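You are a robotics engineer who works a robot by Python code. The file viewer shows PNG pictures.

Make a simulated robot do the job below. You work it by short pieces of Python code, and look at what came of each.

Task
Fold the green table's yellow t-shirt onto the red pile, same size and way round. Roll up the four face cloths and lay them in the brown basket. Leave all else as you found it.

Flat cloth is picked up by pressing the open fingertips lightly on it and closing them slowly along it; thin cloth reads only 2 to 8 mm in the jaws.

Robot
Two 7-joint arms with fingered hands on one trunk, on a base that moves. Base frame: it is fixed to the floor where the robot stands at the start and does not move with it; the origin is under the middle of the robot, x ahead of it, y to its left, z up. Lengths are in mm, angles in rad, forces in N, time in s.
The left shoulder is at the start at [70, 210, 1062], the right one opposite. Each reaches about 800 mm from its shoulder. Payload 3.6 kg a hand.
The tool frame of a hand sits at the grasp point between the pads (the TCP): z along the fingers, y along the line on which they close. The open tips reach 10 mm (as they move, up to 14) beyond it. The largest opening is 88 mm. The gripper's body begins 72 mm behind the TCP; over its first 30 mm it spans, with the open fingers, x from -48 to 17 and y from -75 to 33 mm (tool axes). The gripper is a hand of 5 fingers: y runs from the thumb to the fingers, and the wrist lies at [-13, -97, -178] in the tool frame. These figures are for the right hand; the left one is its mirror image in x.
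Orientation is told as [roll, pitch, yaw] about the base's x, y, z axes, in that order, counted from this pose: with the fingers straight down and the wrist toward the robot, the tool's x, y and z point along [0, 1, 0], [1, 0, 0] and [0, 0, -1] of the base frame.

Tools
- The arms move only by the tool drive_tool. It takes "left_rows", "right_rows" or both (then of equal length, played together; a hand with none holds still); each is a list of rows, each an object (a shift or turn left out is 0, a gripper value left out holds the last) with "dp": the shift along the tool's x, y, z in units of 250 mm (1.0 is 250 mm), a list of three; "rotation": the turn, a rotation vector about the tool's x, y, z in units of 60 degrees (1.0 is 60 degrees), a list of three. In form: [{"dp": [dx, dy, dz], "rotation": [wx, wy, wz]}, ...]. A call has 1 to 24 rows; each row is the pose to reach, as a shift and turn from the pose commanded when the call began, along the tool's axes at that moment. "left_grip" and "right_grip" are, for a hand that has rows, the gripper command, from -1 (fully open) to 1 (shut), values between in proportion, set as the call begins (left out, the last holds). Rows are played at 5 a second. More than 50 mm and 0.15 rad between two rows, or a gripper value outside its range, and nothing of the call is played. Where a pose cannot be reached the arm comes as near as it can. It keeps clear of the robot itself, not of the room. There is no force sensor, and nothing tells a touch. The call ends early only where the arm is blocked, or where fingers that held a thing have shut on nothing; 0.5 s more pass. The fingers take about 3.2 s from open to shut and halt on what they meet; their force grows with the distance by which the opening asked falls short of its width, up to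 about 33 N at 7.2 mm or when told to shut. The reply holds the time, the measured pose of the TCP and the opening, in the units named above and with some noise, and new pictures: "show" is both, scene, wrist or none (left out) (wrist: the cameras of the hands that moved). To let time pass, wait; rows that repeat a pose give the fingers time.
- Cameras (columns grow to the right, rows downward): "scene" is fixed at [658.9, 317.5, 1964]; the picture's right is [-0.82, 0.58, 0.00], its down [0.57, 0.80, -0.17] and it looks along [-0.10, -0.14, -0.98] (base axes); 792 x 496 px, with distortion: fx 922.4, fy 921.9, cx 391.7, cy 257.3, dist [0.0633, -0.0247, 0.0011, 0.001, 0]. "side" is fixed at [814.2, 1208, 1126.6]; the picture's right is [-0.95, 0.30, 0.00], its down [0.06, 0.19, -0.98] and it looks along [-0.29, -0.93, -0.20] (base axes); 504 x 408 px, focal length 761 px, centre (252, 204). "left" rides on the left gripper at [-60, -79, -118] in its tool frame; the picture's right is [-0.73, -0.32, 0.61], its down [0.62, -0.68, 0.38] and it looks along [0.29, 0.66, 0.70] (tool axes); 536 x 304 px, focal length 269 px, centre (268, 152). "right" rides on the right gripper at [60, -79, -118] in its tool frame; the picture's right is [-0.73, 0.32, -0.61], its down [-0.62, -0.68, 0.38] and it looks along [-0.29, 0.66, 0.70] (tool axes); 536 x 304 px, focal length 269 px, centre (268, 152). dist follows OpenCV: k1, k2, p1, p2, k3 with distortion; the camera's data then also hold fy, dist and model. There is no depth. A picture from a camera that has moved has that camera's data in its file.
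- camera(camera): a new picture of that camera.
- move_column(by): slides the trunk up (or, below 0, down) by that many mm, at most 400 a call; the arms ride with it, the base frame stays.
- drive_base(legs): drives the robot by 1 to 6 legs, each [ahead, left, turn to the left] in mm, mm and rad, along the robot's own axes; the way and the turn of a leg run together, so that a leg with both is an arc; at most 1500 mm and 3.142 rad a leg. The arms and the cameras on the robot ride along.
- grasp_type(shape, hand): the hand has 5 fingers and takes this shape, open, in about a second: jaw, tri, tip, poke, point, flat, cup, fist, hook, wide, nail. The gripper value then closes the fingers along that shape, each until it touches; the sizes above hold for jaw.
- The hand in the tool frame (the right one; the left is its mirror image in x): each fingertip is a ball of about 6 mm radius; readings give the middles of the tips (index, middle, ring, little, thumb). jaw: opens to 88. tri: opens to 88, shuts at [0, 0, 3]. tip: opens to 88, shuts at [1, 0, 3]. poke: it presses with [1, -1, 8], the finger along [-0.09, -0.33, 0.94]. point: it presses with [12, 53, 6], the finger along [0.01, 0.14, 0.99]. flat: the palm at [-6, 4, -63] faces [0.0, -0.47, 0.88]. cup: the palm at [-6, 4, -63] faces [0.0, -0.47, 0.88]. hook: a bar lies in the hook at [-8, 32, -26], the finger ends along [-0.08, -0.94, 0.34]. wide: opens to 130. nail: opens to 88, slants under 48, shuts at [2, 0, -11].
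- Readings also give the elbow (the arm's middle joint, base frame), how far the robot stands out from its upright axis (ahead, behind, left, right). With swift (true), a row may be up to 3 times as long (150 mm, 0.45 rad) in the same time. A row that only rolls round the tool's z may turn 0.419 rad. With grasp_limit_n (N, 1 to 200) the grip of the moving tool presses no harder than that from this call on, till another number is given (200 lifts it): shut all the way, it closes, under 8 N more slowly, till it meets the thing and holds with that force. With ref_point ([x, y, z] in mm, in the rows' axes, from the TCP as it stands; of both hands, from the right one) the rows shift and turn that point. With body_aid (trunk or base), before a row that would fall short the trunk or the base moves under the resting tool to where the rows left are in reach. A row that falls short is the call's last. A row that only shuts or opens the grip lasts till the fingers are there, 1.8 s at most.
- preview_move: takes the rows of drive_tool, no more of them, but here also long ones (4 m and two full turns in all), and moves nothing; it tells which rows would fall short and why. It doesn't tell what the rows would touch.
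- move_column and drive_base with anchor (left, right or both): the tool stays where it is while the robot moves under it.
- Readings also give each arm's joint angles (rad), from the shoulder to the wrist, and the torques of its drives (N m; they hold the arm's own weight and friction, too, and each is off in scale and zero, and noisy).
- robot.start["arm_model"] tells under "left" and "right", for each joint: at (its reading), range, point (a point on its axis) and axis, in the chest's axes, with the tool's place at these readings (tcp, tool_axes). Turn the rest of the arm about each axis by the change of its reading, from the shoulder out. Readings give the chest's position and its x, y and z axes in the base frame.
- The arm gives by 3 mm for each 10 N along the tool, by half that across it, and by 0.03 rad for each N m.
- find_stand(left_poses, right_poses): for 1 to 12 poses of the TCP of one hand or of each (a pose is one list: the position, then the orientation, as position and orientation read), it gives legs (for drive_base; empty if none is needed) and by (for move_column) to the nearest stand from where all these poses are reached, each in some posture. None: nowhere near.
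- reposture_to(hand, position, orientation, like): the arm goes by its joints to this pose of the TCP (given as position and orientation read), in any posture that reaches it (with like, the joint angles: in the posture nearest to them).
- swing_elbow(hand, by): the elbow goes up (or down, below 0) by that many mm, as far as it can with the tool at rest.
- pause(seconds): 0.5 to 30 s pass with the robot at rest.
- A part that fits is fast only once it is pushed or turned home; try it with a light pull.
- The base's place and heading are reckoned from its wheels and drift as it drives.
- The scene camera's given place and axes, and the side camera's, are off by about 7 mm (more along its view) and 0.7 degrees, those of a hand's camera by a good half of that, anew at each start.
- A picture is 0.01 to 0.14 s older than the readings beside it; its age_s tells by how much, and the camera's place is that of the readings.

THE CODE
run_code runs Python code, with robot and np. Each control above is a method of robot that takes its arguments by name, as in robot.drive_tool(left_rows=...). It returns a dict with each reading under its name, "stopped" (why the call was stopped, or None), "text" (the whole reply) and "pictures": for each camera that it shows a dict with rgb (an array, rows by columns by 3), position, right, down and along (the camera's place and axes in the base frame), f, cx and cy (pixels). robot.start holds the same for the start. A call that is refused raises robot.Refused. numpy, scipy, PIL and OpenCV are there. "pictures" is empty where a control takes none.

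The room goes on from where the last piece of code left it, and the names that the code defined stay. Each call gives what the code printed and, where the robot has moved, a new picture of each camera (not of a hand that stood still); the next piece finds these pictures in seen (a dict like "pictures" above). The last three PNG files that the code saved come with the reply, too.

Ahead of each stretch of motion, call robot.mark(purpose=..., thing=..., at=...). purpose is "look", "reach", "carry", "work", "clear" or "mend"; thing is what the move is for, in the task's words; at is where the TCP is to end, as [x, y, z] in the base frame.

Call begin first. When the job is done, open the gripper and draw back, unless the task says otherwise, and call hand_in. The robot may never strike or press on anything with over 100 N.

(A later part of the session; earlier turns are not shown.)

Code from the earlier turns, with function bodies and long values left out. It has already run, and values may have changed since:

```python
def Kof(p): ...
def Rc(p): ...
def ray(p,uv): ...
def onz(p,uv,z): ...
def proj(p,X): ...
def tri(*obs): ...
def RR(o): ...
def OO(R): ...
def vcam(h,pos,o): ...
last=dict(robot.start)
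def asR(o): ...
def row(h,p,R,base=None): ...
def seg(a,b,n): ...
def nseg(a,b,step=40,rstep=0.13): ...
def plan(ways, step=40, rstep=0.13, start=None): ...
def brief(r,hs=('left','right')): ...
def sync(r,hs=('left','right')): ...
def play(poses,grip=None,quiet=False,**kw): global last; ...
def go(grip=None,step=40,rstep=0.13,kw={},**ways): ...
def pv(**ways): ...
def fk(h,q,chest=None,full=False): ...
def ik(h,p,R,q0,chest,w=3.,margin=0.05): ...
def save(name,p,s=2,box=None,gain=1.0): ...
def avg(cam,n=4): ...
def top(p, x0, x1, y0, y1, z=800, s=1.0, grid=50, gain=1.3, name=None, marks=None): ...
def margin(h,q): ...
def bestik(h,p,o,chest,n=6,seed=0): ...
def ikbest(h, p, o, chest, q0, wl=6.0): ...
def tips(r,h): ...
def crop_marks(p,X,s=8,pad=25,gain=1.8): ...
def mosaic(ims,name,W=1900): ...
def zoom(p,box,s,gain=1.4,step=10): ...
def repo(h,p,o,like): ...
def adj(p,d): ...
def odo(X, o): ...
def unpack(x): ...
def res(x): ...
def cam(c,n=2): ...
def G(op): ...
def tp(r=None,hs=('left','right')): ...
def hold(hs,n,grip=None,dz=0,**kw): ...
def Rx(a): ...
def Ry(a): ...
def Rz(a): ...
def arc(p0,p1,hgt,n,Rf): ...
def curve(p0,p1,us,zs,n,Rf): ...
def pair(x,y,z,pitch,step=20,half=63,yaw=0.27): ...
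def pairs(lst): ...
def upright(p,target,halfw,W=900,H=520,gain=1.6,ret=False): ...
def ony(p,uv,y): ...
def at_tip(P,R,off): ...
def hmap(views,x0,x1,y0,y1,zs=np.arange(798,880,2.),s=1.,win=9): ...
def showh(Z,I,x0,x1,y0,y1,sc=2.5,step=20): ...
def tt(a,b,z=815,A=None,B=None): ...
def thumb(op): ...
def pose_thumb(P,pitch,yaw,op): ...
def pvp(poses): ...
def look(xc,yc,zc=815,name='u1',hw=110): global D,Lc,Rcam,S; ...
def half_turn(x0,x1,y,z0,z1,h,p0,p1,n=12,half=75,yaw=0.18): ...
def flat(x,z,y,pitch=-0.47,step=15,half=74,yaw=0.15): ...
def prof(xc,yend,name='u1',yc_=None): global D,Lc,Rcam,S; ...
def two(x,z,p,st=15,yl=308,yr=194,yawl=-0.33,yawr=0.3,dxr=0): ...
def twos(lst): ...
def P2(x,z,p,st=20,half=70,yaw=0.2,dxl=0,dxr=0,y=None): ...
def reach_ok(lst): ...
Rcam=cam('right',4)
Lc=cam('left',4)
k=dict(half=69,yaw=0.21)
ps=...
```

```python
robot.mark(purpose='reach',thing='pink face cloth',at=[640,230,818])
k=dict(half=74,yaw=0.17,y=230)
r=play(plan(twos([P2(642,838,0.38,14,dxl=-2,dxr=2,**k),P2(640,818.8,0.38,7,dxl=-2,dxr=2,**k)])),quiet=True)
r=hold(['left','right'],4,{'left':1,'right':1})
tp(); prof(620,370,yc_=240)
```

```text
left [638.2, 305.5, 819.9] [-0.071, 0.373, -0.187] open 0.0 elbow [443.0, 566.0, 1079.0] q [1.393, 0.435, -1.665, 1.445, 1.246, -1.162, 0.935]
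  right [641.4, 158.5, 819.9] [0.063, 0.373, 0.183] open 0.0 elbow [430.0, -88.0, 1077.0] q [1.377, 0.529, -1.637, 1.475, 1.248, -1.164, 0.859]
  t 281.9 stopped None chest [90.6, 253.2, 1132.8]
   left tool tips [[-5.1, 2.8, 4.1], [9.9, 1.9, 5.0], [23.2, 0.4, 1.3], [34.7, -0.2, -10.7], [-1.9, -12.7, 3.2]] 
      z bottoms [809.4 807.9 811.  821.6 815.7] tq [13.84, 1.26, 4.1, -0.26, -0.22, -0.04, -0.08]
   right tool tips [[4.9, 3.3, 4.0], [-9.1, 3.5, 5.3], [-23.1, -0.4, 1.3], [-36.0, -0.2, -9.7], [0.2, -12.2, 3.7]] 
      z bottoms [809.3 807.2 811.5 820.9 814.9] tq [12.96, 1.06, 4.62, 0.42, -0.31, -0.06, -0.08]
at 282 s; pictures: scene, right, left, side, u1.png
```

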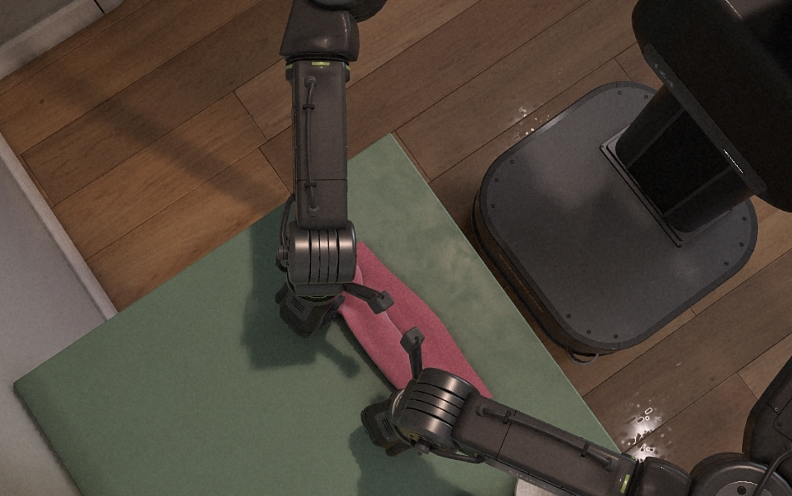

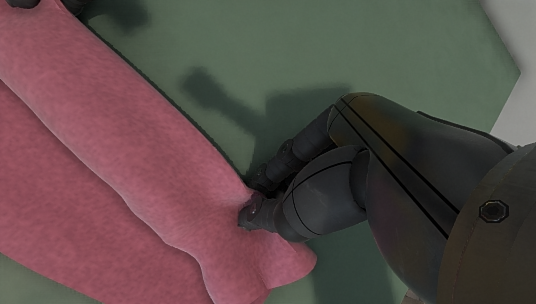

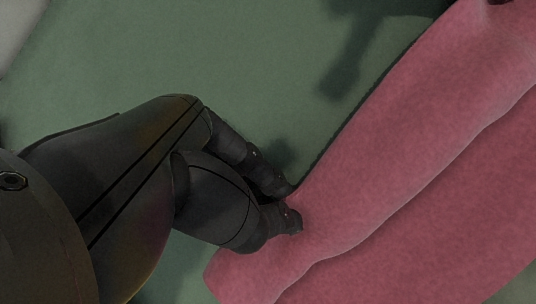

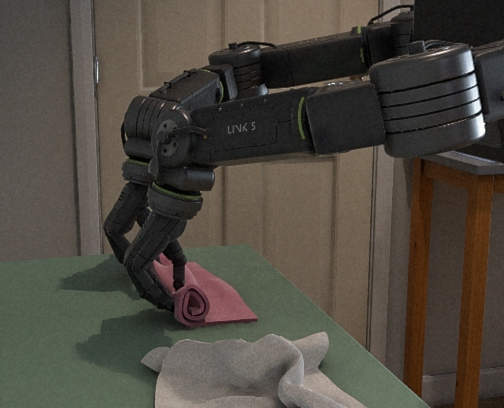

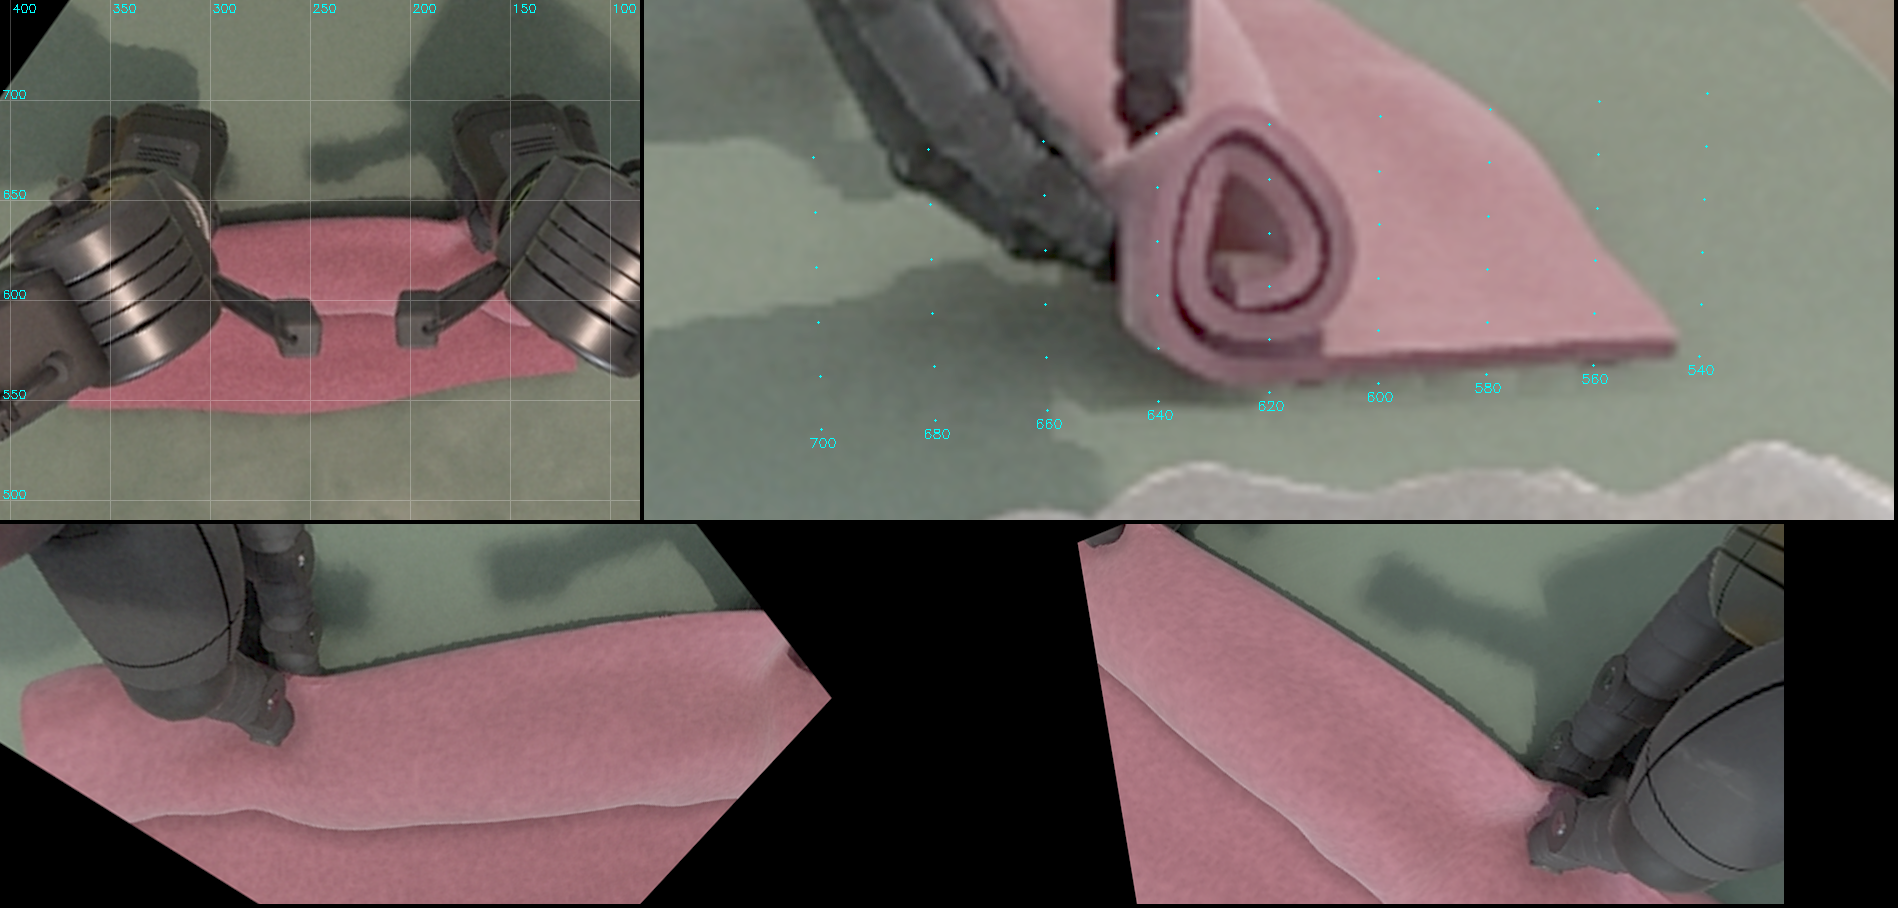

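```python
robot.mark(purpose='work',thing='pink face cloth',at=[550,230,832])
k=dict(half=74,yaw=0.17,y=230)
def up(t,dz): 
    a,b=t; return a,((b[0][0],b[0][1],b[0][2]+dz),b[1],b[2])
ps=plan(twos([up(P2(634,828,0.1,10,dxr=2,**k),1),up(P2(619,839,-0.32,12,**k),2),up(P2(597,844,-0.72,12,dxr=-2,**k),3),up(P2(573,841,-0.8,12,dxr=-3,**k),2),P2(552,831,-0.8,11,dxr=-3,**k)]),rstep=0.14)
if pvp(ps):
    r=play(ps); tp(); prof(580,370,yc_=240)
```

```text
left [552.1, 306.2, 831.9] [0.173, -0.784, -0.239] open 0.0 elbow [325.0, 623.0, 931.0] q [0.688, 0.639, -1.573, 2.129, -0.761, -1.417, 1.492]
  right [548.3, 157.9, 831.6] [-0.173, -0.787, 0.246] open 0.0 elbow [318.0, -153.0, 960.0] q [0.759, 0.782, -1.663, 2.189, -0.766, -1.388, 1.597]
  t 285.3 stopped None chest [89.6, 253.0, 1134.2]
   left tool tips [[-6.9, 6.2, 5.3], [10.5, 3.7, 6.3], [23.2, 0.4, 1.3], [34.7, -0.2, -10.7], [-1.5, -8.7, 2.1]] 
      z bottoms [825.7 825.4 828.1 837.5 818.1] tq [7.67, 1.81, 3.08, 2.52, -0.53, -0.28, -0.05]
   right tool tips [[6.3, 6.6, 5.0], [-9.7, 5.6, 7.8], [-24.8, 1.0, 1.7], [-36.0, -0.2, -9.7], [-0.1, -9.1, 2.5]] 
      z bottoms [826.  825.3 828.1 836.6 817.4] tq [6.85, 3.05, 3.18, 2.94, -0.65, -0.22, 0.02]
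at 285 s; pictures: scene, right, left, side, u1.png
```

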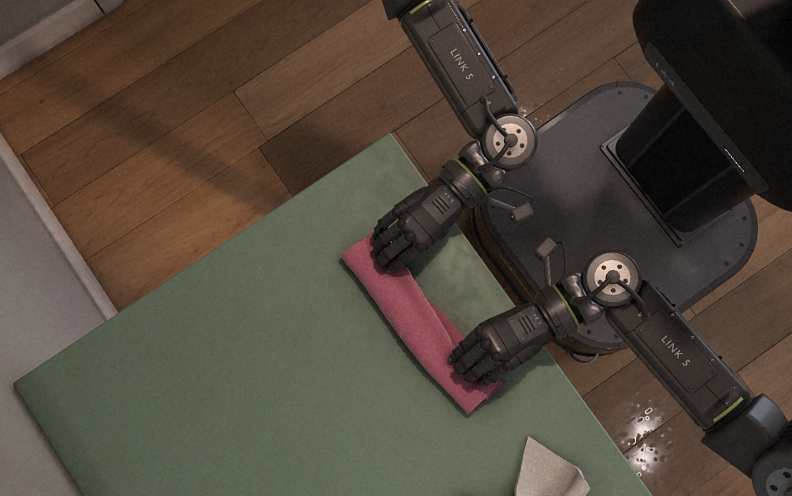

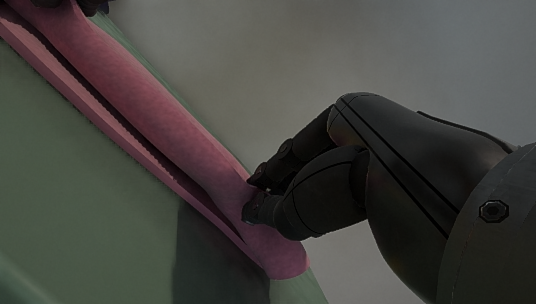

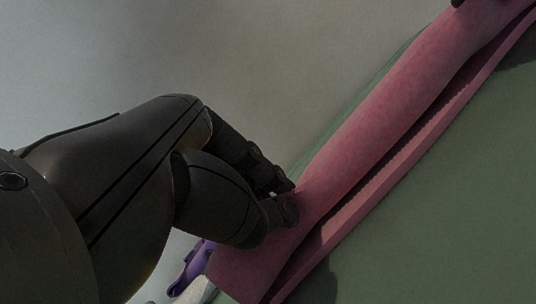

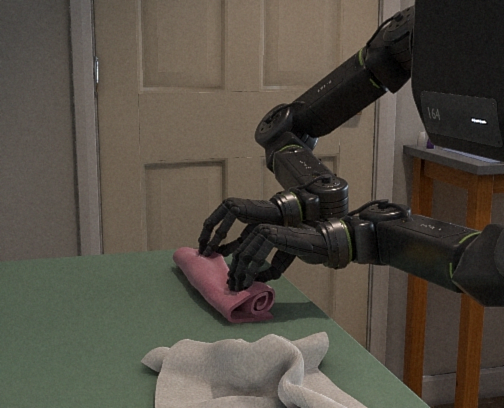

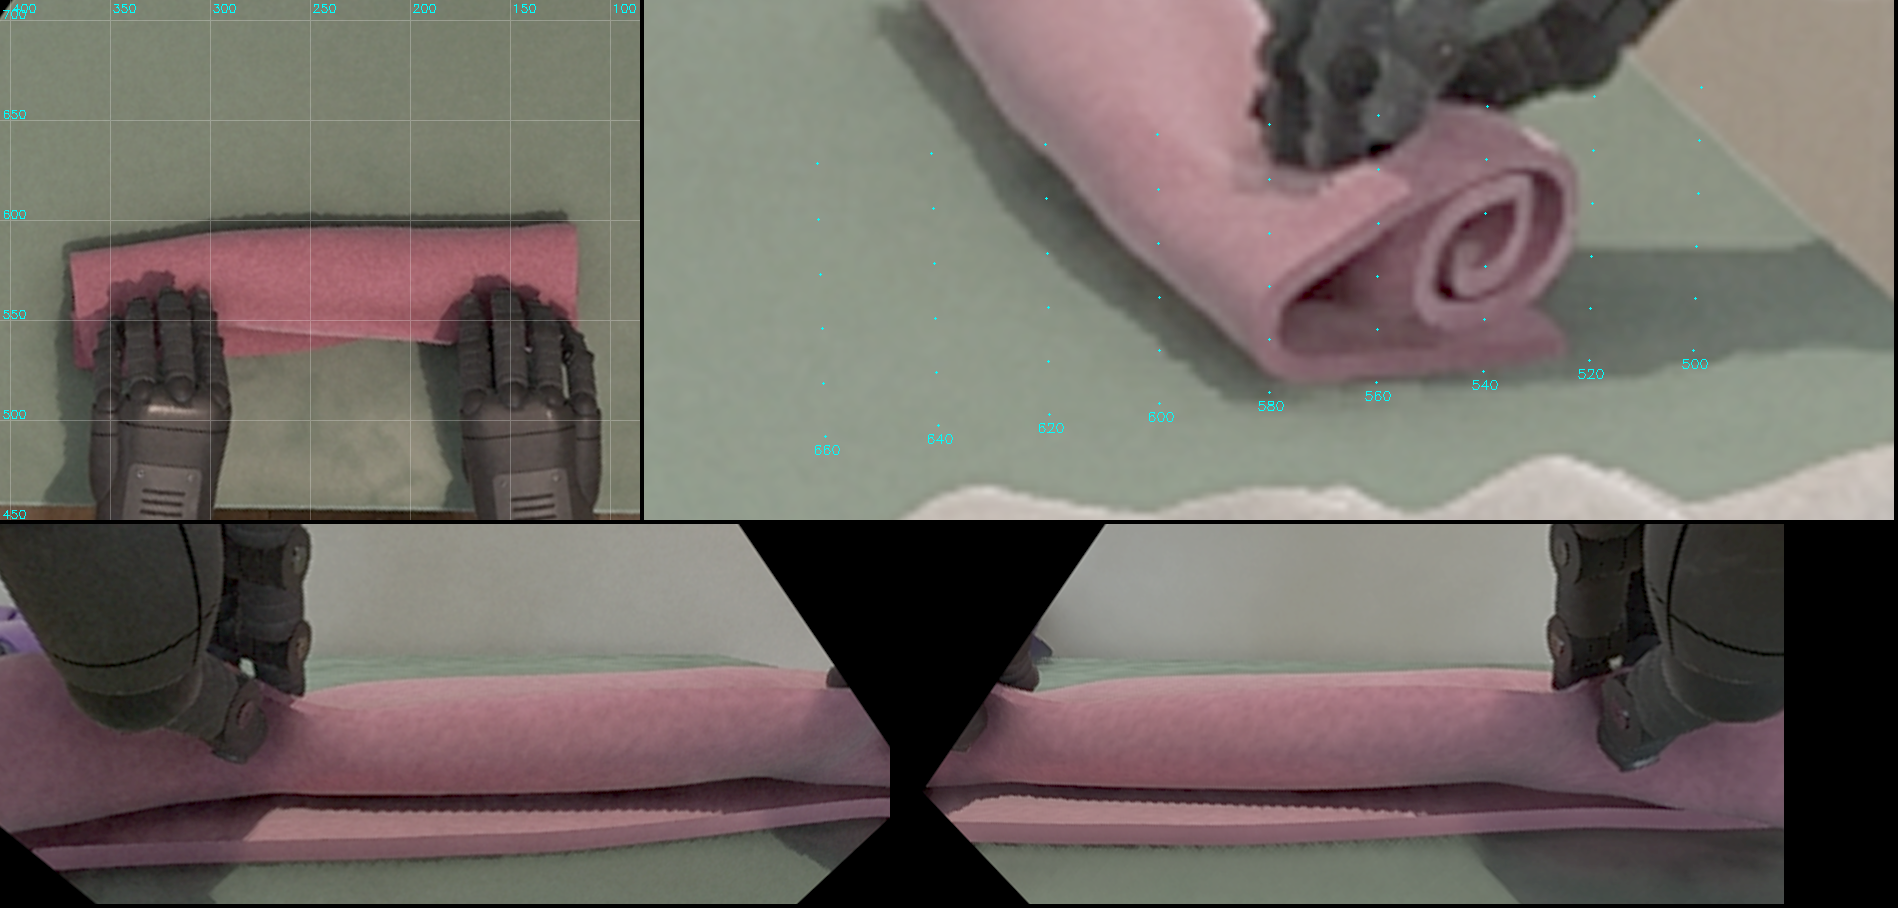

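```python
robot.mark(purpose='reach',thing='pink face cloth',at=[595,240,862])
k=dict(half=74,yaw=0.17,y=230)
ps=plan(twos([P2(556,836,-0.8,1.8,dxl=4,**k),P2(544,842,-0.78,7,**k),P2(548,868,-0.62,15,**k),P2(595,866,-0.47,25,half=76,yaw=0.15,y=239)]),rstep=0.14)
if pvp(ps):
    r=play(ps,{'left':G(34),'right':G(34)}); prof(570,370,yc_=240)
    mosaic([top(Lc,490,650,90,390,818,3,gain=1.8),top(Rcam,490,650,90,390,818,3,gain=1.8)],'u2')
```

```text
left [595.7, 317.8, 865.3] [0.079, -0.466, -0.167] open 33.5 elbow [297.0, 589.0, 889.0] q [0.45, 0.494, -0.902, 2.162, -0.213, -1.323, 0.888]
  right [594.8, 165.2, 866.3] [-0.08, -0.468, 0.173] open 34.7 elbow [314.0, -126.0, 929.1] q [0.6, 0.661, -1.061, 2.194, -0.138, -1.311, 1.066]
  t 289.2 stopped None chest [89.8, 253.0, 1133.8]
at 289 s; pictures: scene, right, left, side, u1.png, u2.png
```

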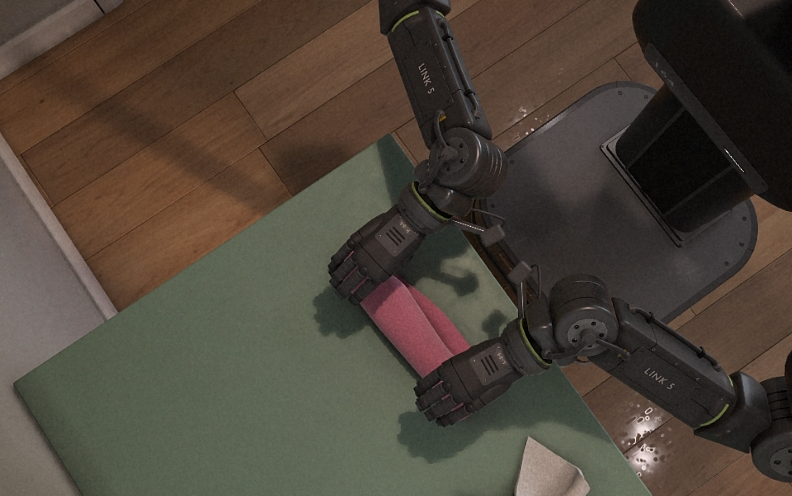

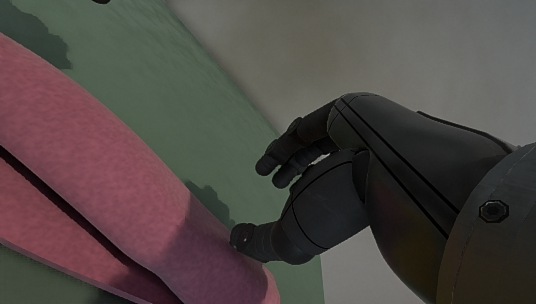

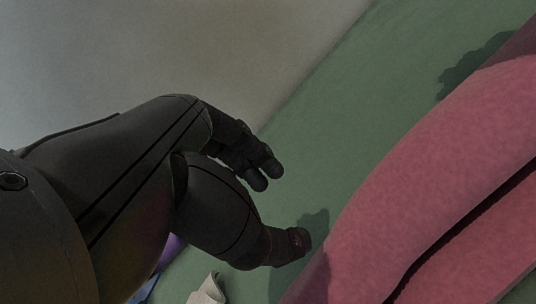

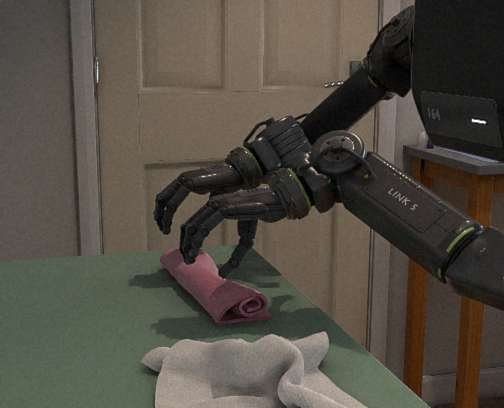

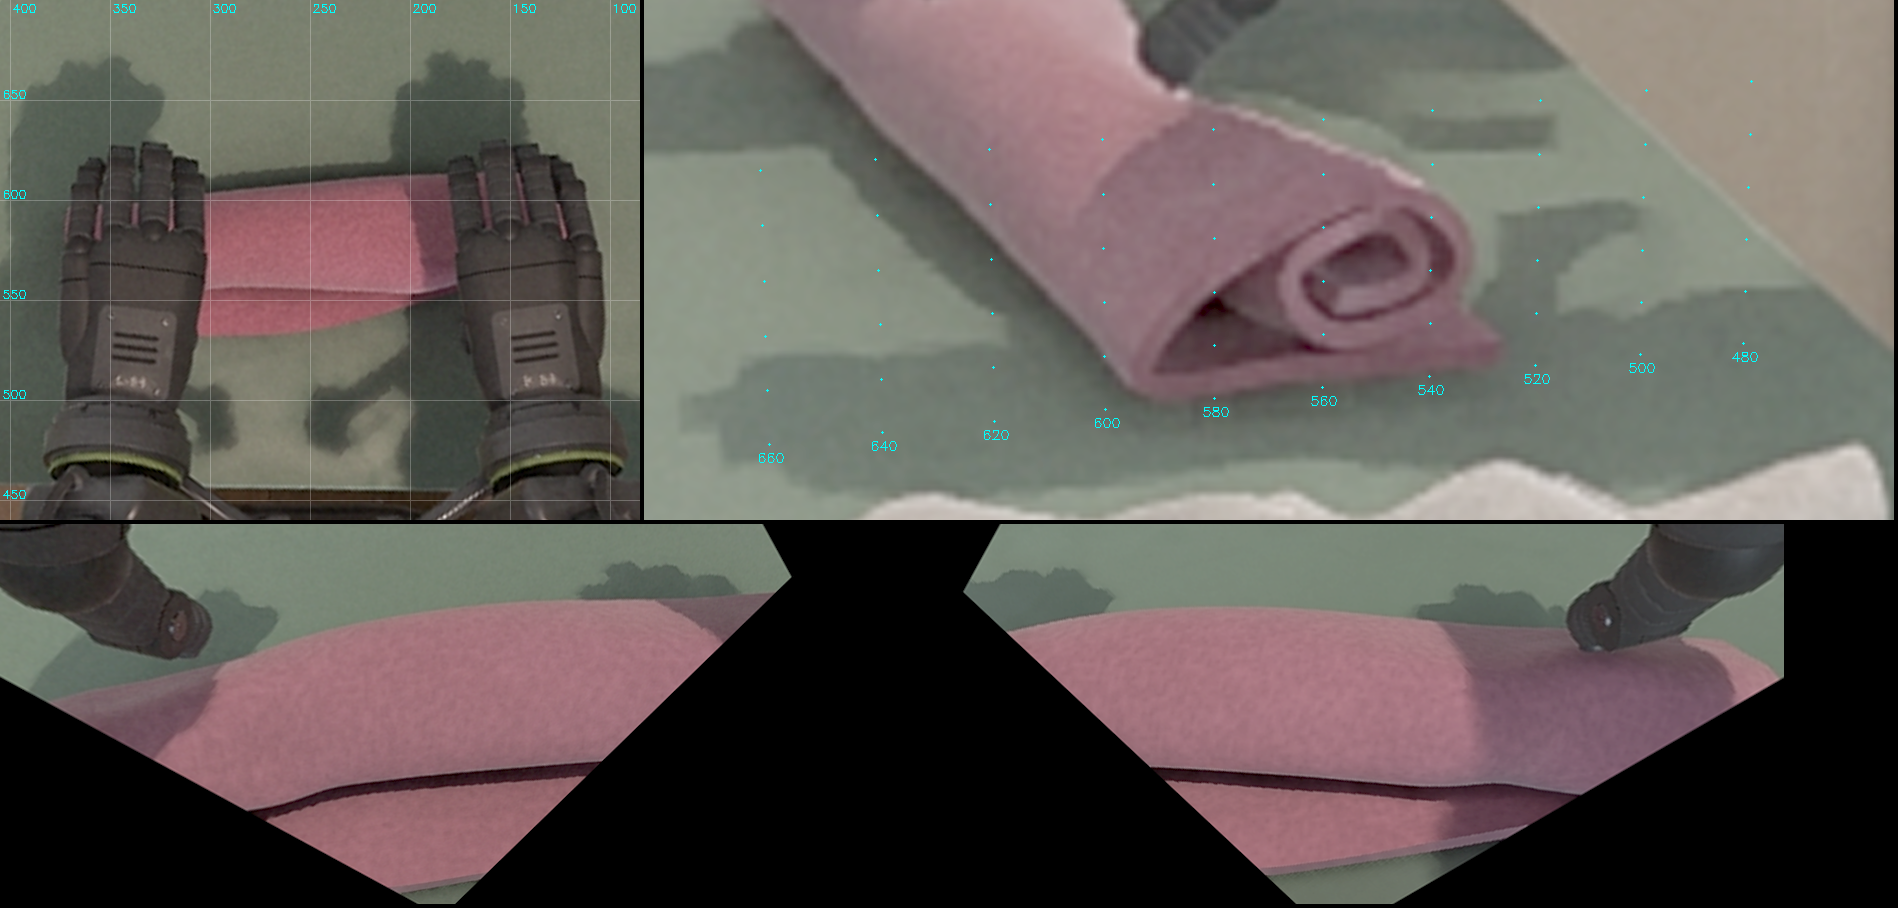

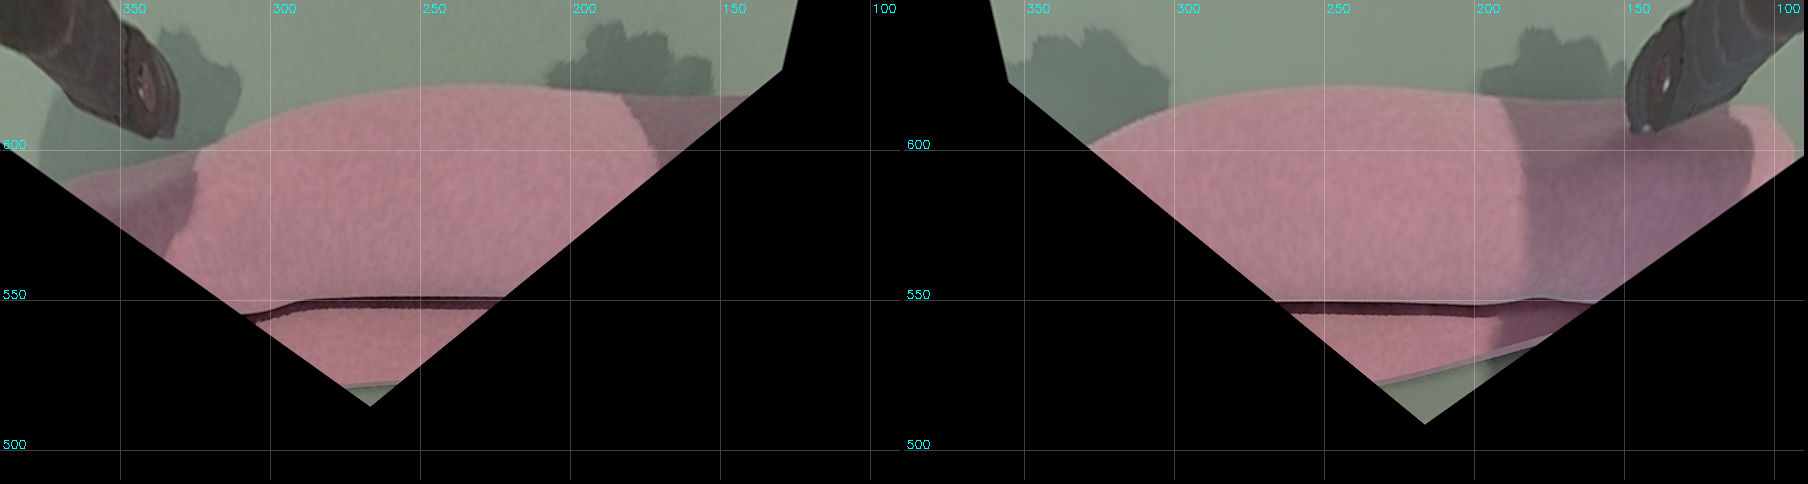

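```python
robot.mark(purpose='work',thing='pink face cloth',at=[610,239,776])
for h in ['left','right']:
    r=robot.grasp_type(shape='flat',hand=h); last.update(r); print(r['t'],r['stopped'])
k=dict(half=76,yaw=0.15,y=239)
ps=plan(twos([P2(610,795,-0.47,25,**k),P2(610,776,-0.47,8,**k)]))
full=plan(twos([P2(610,795,-0.47,25,**k),P2(610,776,-0.47,8,**k),P2(520,773,-0.47,15,**k)]))
print(pvp(full))
if pvp(ps):
    r=play(ps); tp(); prof(570,370,yc_=240)
```

```text
290.1 None
291.0 None
True
  left [610.8, 317.2, 775.4] [0.079, -0.466, -0.167] open 80.7 elbow [275.0, 582.0, 874.0] q [0.361, 0.473, -0.949, 1.909, -0.37, -1.065, 1.021]
  right [609.9, 165.3, 776.1] [-0.08, -0.468, 0.173] open 0.0 elbow [292.0, -112.0, 903.0] q [0.482, 0.609, -1.096, 1.939, -0.326, -1.073, 1.173]
  t 292.8 stopped None chest [89.7, 253.0, 1133.2]
   left tool tips [[-10.0, 82.2, -21.2], [8.9, 89.2, -16.2], [27.0, 81.8, -19.5], [46.6, 64.1, -31.2], [-32.6, 47.9, -39.1]] 
      z bottoms [824.5 824.5 825.4 829.3 823.4] tq [8.31, 1.07, 3.0, 3.9, -0.44, 0.4, -0.03]
   right tool tips [[10.2, 81.1, -20.7], [-8.7, 89.4, -16.5], [-27.0, 83.0, -19.9], [-45.0, 63.2, -30.1], [34.6, 46.6, -39.5]] 
      z bottoms [824.4 825.7 827.2 828.6 823.8] tq [7.76, 1.46, 4.16, 4.06, -0.6, 0.26, 0.01]
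at 293 s; pictures: scene, right, left, side, u1.png
```

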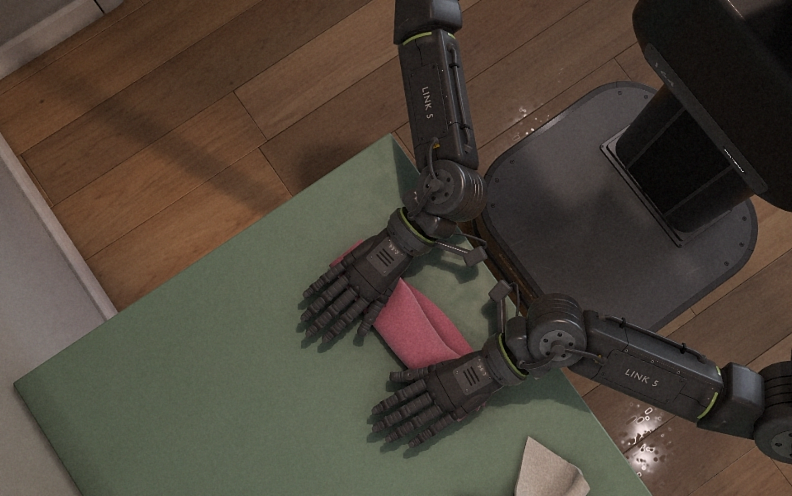

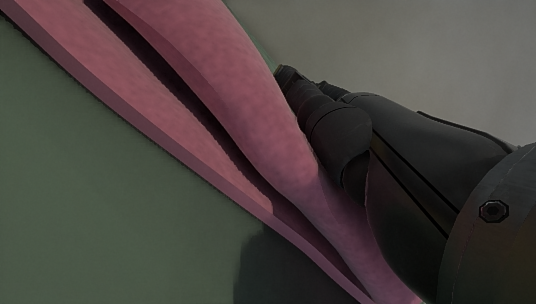

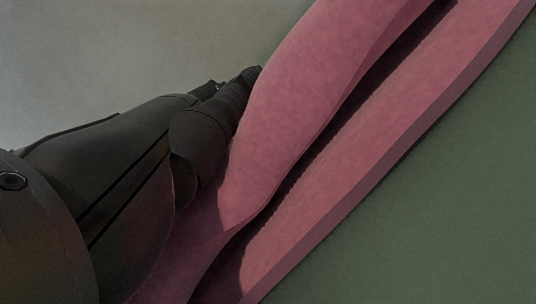

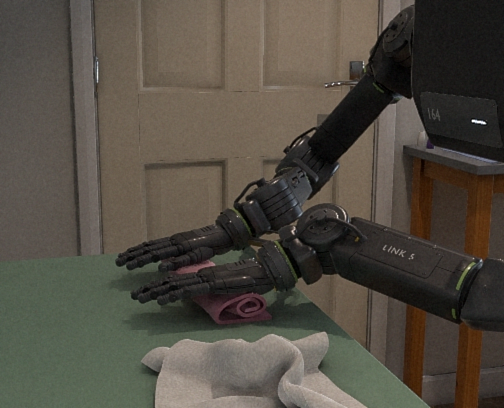

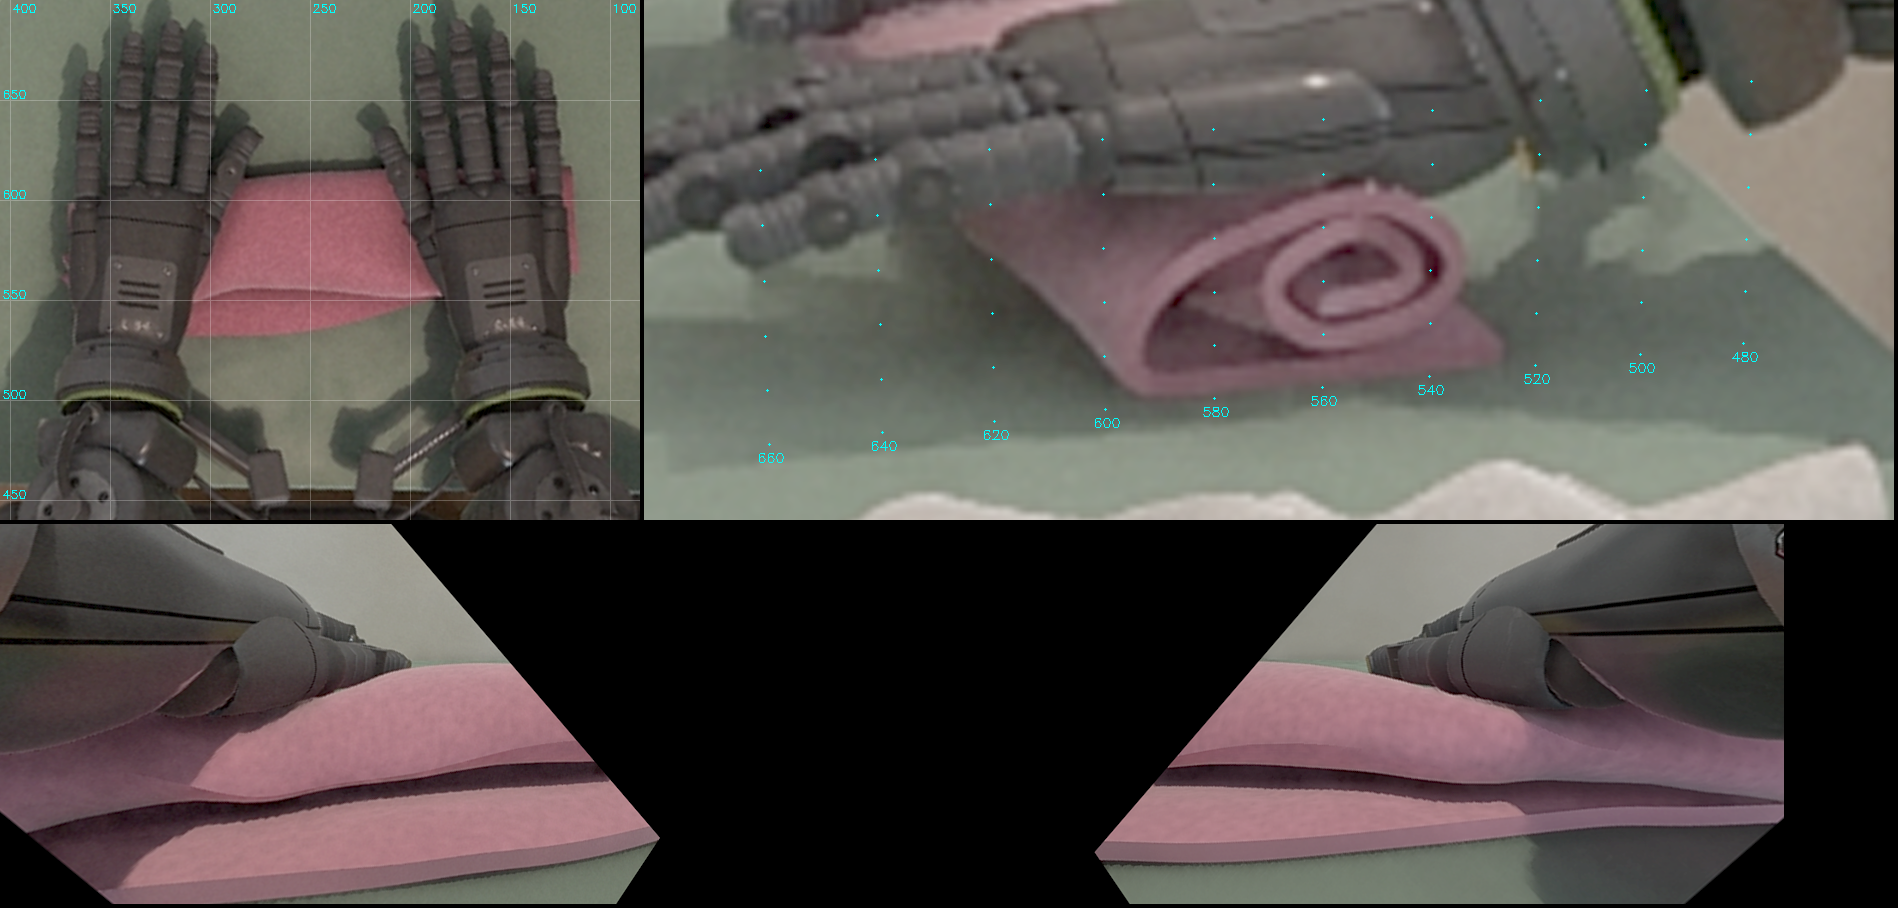

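```python
robot.mark(purpose='work',thing='pink face cloth',at=[525,239,773])
k=dict(half=76,yaw=0.15,y=239)
r=play(plan(twos([P2(560,774.5,-0.47,10,**k)])))
prof(560,370,yc_=240)
```

```text
left [560.9, 317.3, 773.9] [0.079, -0.466, -0.167] open 80.7 elbow [242.0, 592.0, 866.0] q [0.244, 0.51, -0.965, 2.053, -0.464, -1.131, 1.038]
  right [560.2, 164.7, 774.1] [-0.08, -0.468, 0.173] open 0.0 elbow [266.0, -125.0, 899.0] q [0.387, 0.661, -1.129, 2.082, -0.419, -1.154, 1.21]
  t 294.6 stopped None chest [89.4, 253.1, 1133.1]
at 295 s; pictures: scene, right, left, side, u1.png
```

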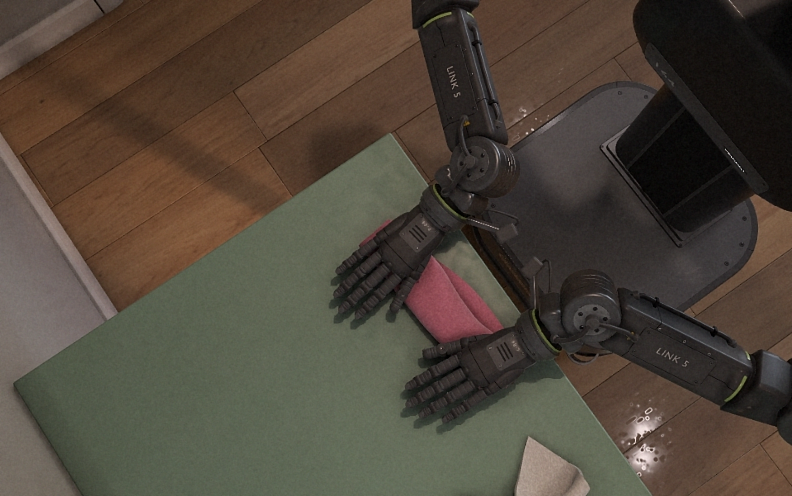

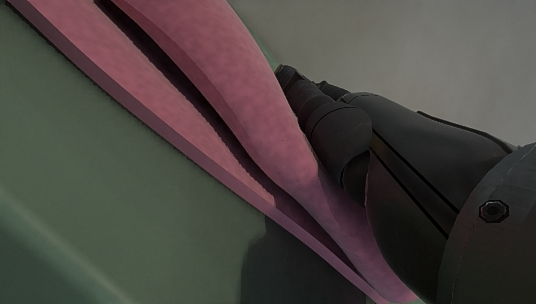

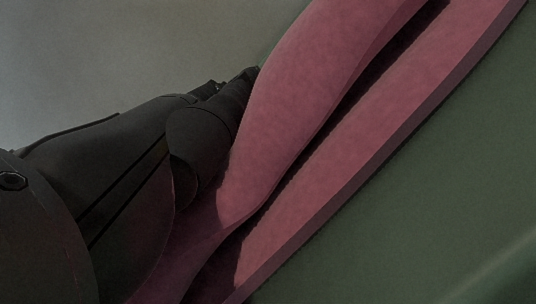

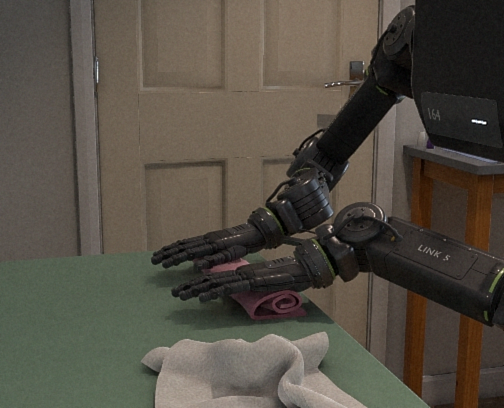

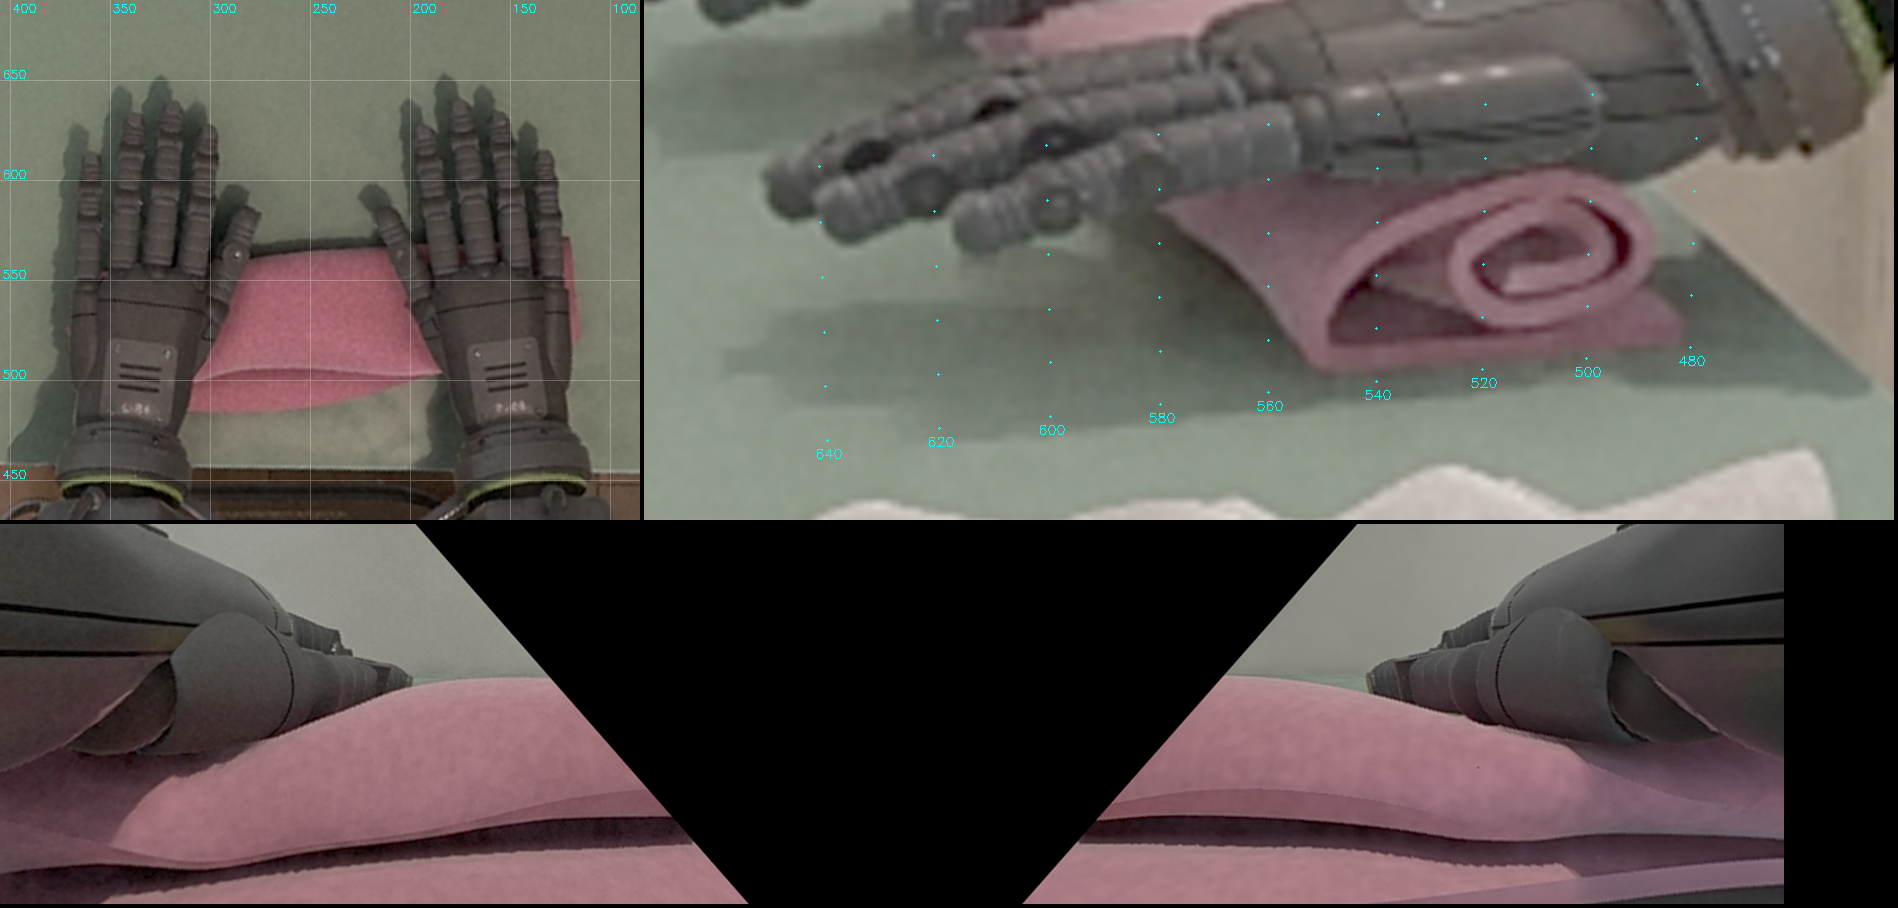

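```python
robot.mark(purpose='reach',thing='pink face cloth',at=[535,240,862])
k=dict(half=76,yaw=0.15,y=239)
ps=plan(twos([P2(562,815,-0.47,25,**k),P2(548,868,-0.15,25,half=72,yaw=0.18)]),rstep=0.14)
nxt=plan(twos([P2(562,815,-0.47,25,**k),P2(548,868,-0.15,25,half=72,yaw=0.18),P2(535,850,0.17,25,half=68,yaw=0.21),P2(535,818,0.17,25,half=68,yaw=0.21),P2(520,818,0.35,25,half=68,yaw=0.21),P2(590,827,-0.8,25,half=68,yaw=0.21)]),rstep=0.14)
print(pvp(nxt))
if pvp(ps):
    r=play(ps)
    for h in ['left','right']:
        r=robot.grasp_type(shape='jaw',hand=h); last.update(r); print(r['t'],r['stopped'])
    prof(540,370,yc_=240)
```

```text
["left hand would fall short: row 5, 6, 7, 8, 9, 10, 11, 12, 13, 14, 15 (row 5: the arm would meet the robot's body; short by 16.0 mm and 0.087 rad; another posture of the arm reaches the last pose; with body_aid the robot looks for a place from which the rows are in reach)"]
False
["left hand would fall short: row 5 (row 5: the arm would meet the robot's body; short by 16.0 mm and 0.087 rad; another posture of the arm reaches the last pose; with body_aid the robot looks for a place from which the rows are in reach)"]
at 295 s; pictures: scene, side
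```

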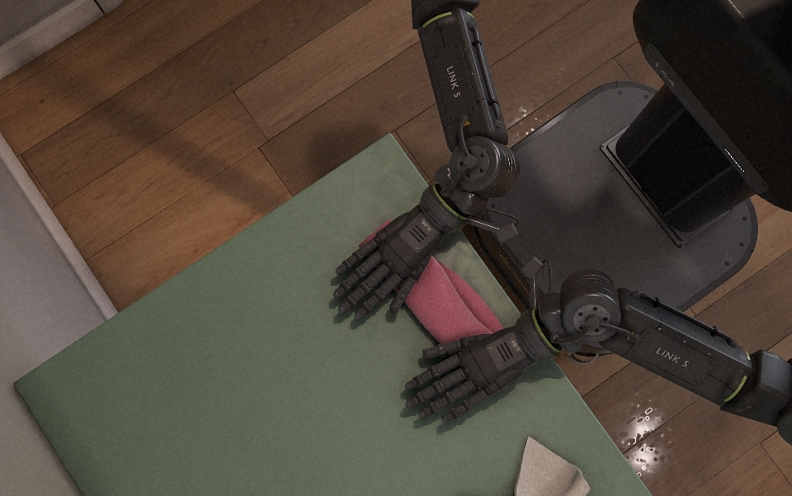

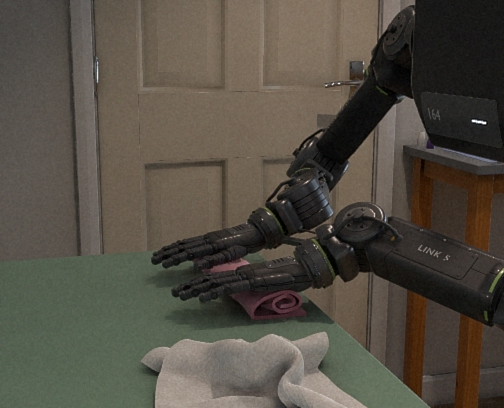

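```python
robot.mark(purpose='reach',thing='pink face cloth',at=[548,240,868])
r=play(plan(twos([P2(562,812,-0.47,20,**k)])),quiet=True)
for h,by in (('left',190),('right',160)):
    r=robot.swing_elbow(hand=h,by=by); last.update(r); brief(r,[h])
ps=plan(twos([P2(548,868,-0.15,25,half=72,yaw=0.18)]),rstep=0.14)
nxt=plan(twos([P2(548,868,-0.15,25,half=72,yaw=0.18),P2(535,850,0.17,25,half=68,yaw=0.21),P2(535,818,0.17,25,half=68,yaw=0.21),P2(520,818,0.35,25,half=68,yaw=0.21),P2(590,827,-0.8,25,half=68,yaw=0.21)]),rstep=0.14)
print(pvp(nxt))
if pvp(ps):
    r=play(ps)
    for h in ['left','right']:
        r=robot.grasp_type(shape='jaw',hand=h); last.update(r); print(r['t'],r['stopped'])
    prof(540,370,yc_=240)
```

```text
left [563.3, 317.7, 811.1] [0.07, -0.466, -0.164] open 80.7 elbow [373.0, 630.0, 989.1] q [0.995, 0.667, -1.717, 2.145, -0.223, -1.412, 1.59]
  t 297.0 stopped None chest [89.8, 253.2, 1133.4]
  right [562.3, 165.3, 811.8] [-0.08, -0.469, 0.171] open 0.0 elbow [397.0, -130.0, 1045.0] q [1.269, 0.677, -2.026, 2.178, -0.171, -1.414, 1.813]
  t 298.6 stopped None chest [90.2, 253.2, 1133.2]
["left hand would fall short: row 3, 4, 5, 6, 7, 8, 9, 10, 11, 12, 13 (row 3: the arm would meet the robot's body; short by 17.0 mm and 0.087 rad; another posture of the arm reaches the last pose; with body_aid the robot looks for a place from which the rows are in reach)"]
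False
["left hand would fall short: row 3 (row 3: the arm would meet the robot's body; short by 17.0 mm and 0.087 rad; another posture of the arm reaches the last pose; with body_aid the robot looks for a place from which the rows are in reach)"]
at 299 s; pictures: scene, right, left, side
```

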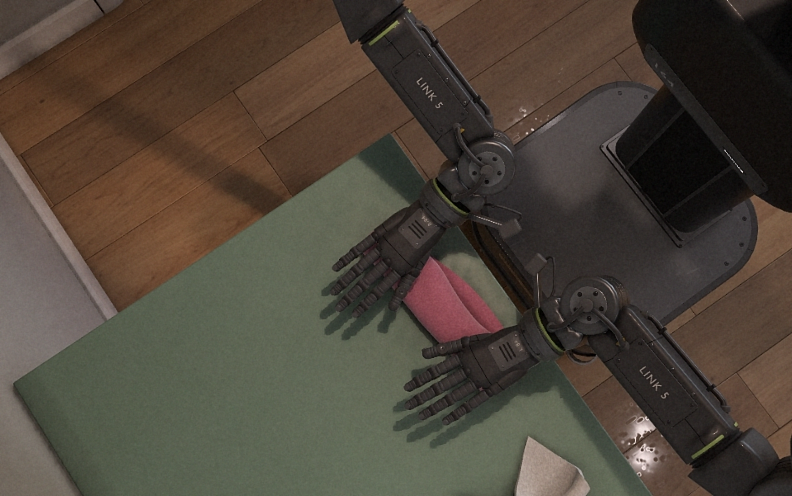

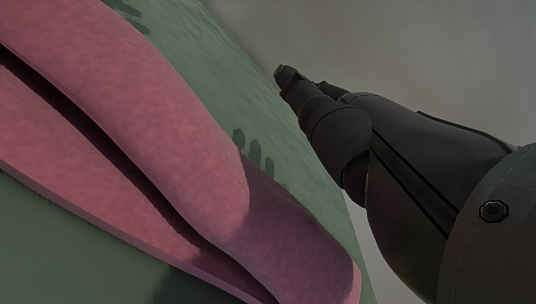

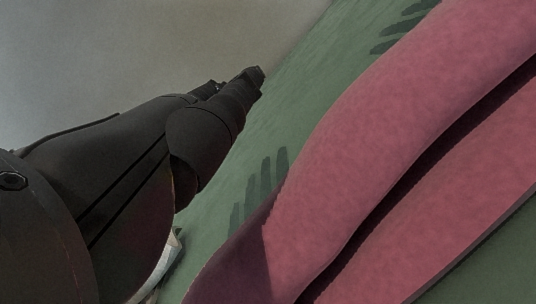

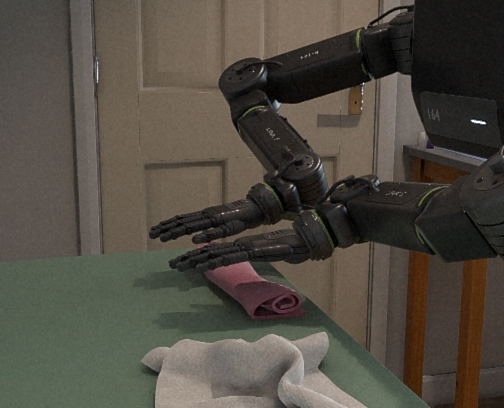

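```python
ps=plan(twos([P2(548,868,-0.2,25,**k)]),rstep=0.14)
if pvp(ps):
    r=play(ps)
    for h in ['left','right']:
        r=robot.grasp_type(shape='jaw',hand=h); last.update(r); print(r['t'],r['stopped'])
    nxt=plan(twos([P2(535,850,0.17,25,half=68,yaw=0.21),P2(535,818,0.17,25,half=68,yaw=0.21),P2(520,818,0.35,25,half=68,yaw=0.21),P2(590,827,-0.8,25,half=68,yaw=0.21)]),rstep=0.14)
    print(pvp(nxt))
    prof(540,370,yc_=240)
```

```text
["left hand would fall short: row 3 (row 3: the arm would meet the robot's body; short by 13.0 mm and 0.07 rad; another posture of the arm reaches the last pose; with body_aid the robot looks for a place from which the rows are in reach)"]
at 299 s; pictures: scene, side
```

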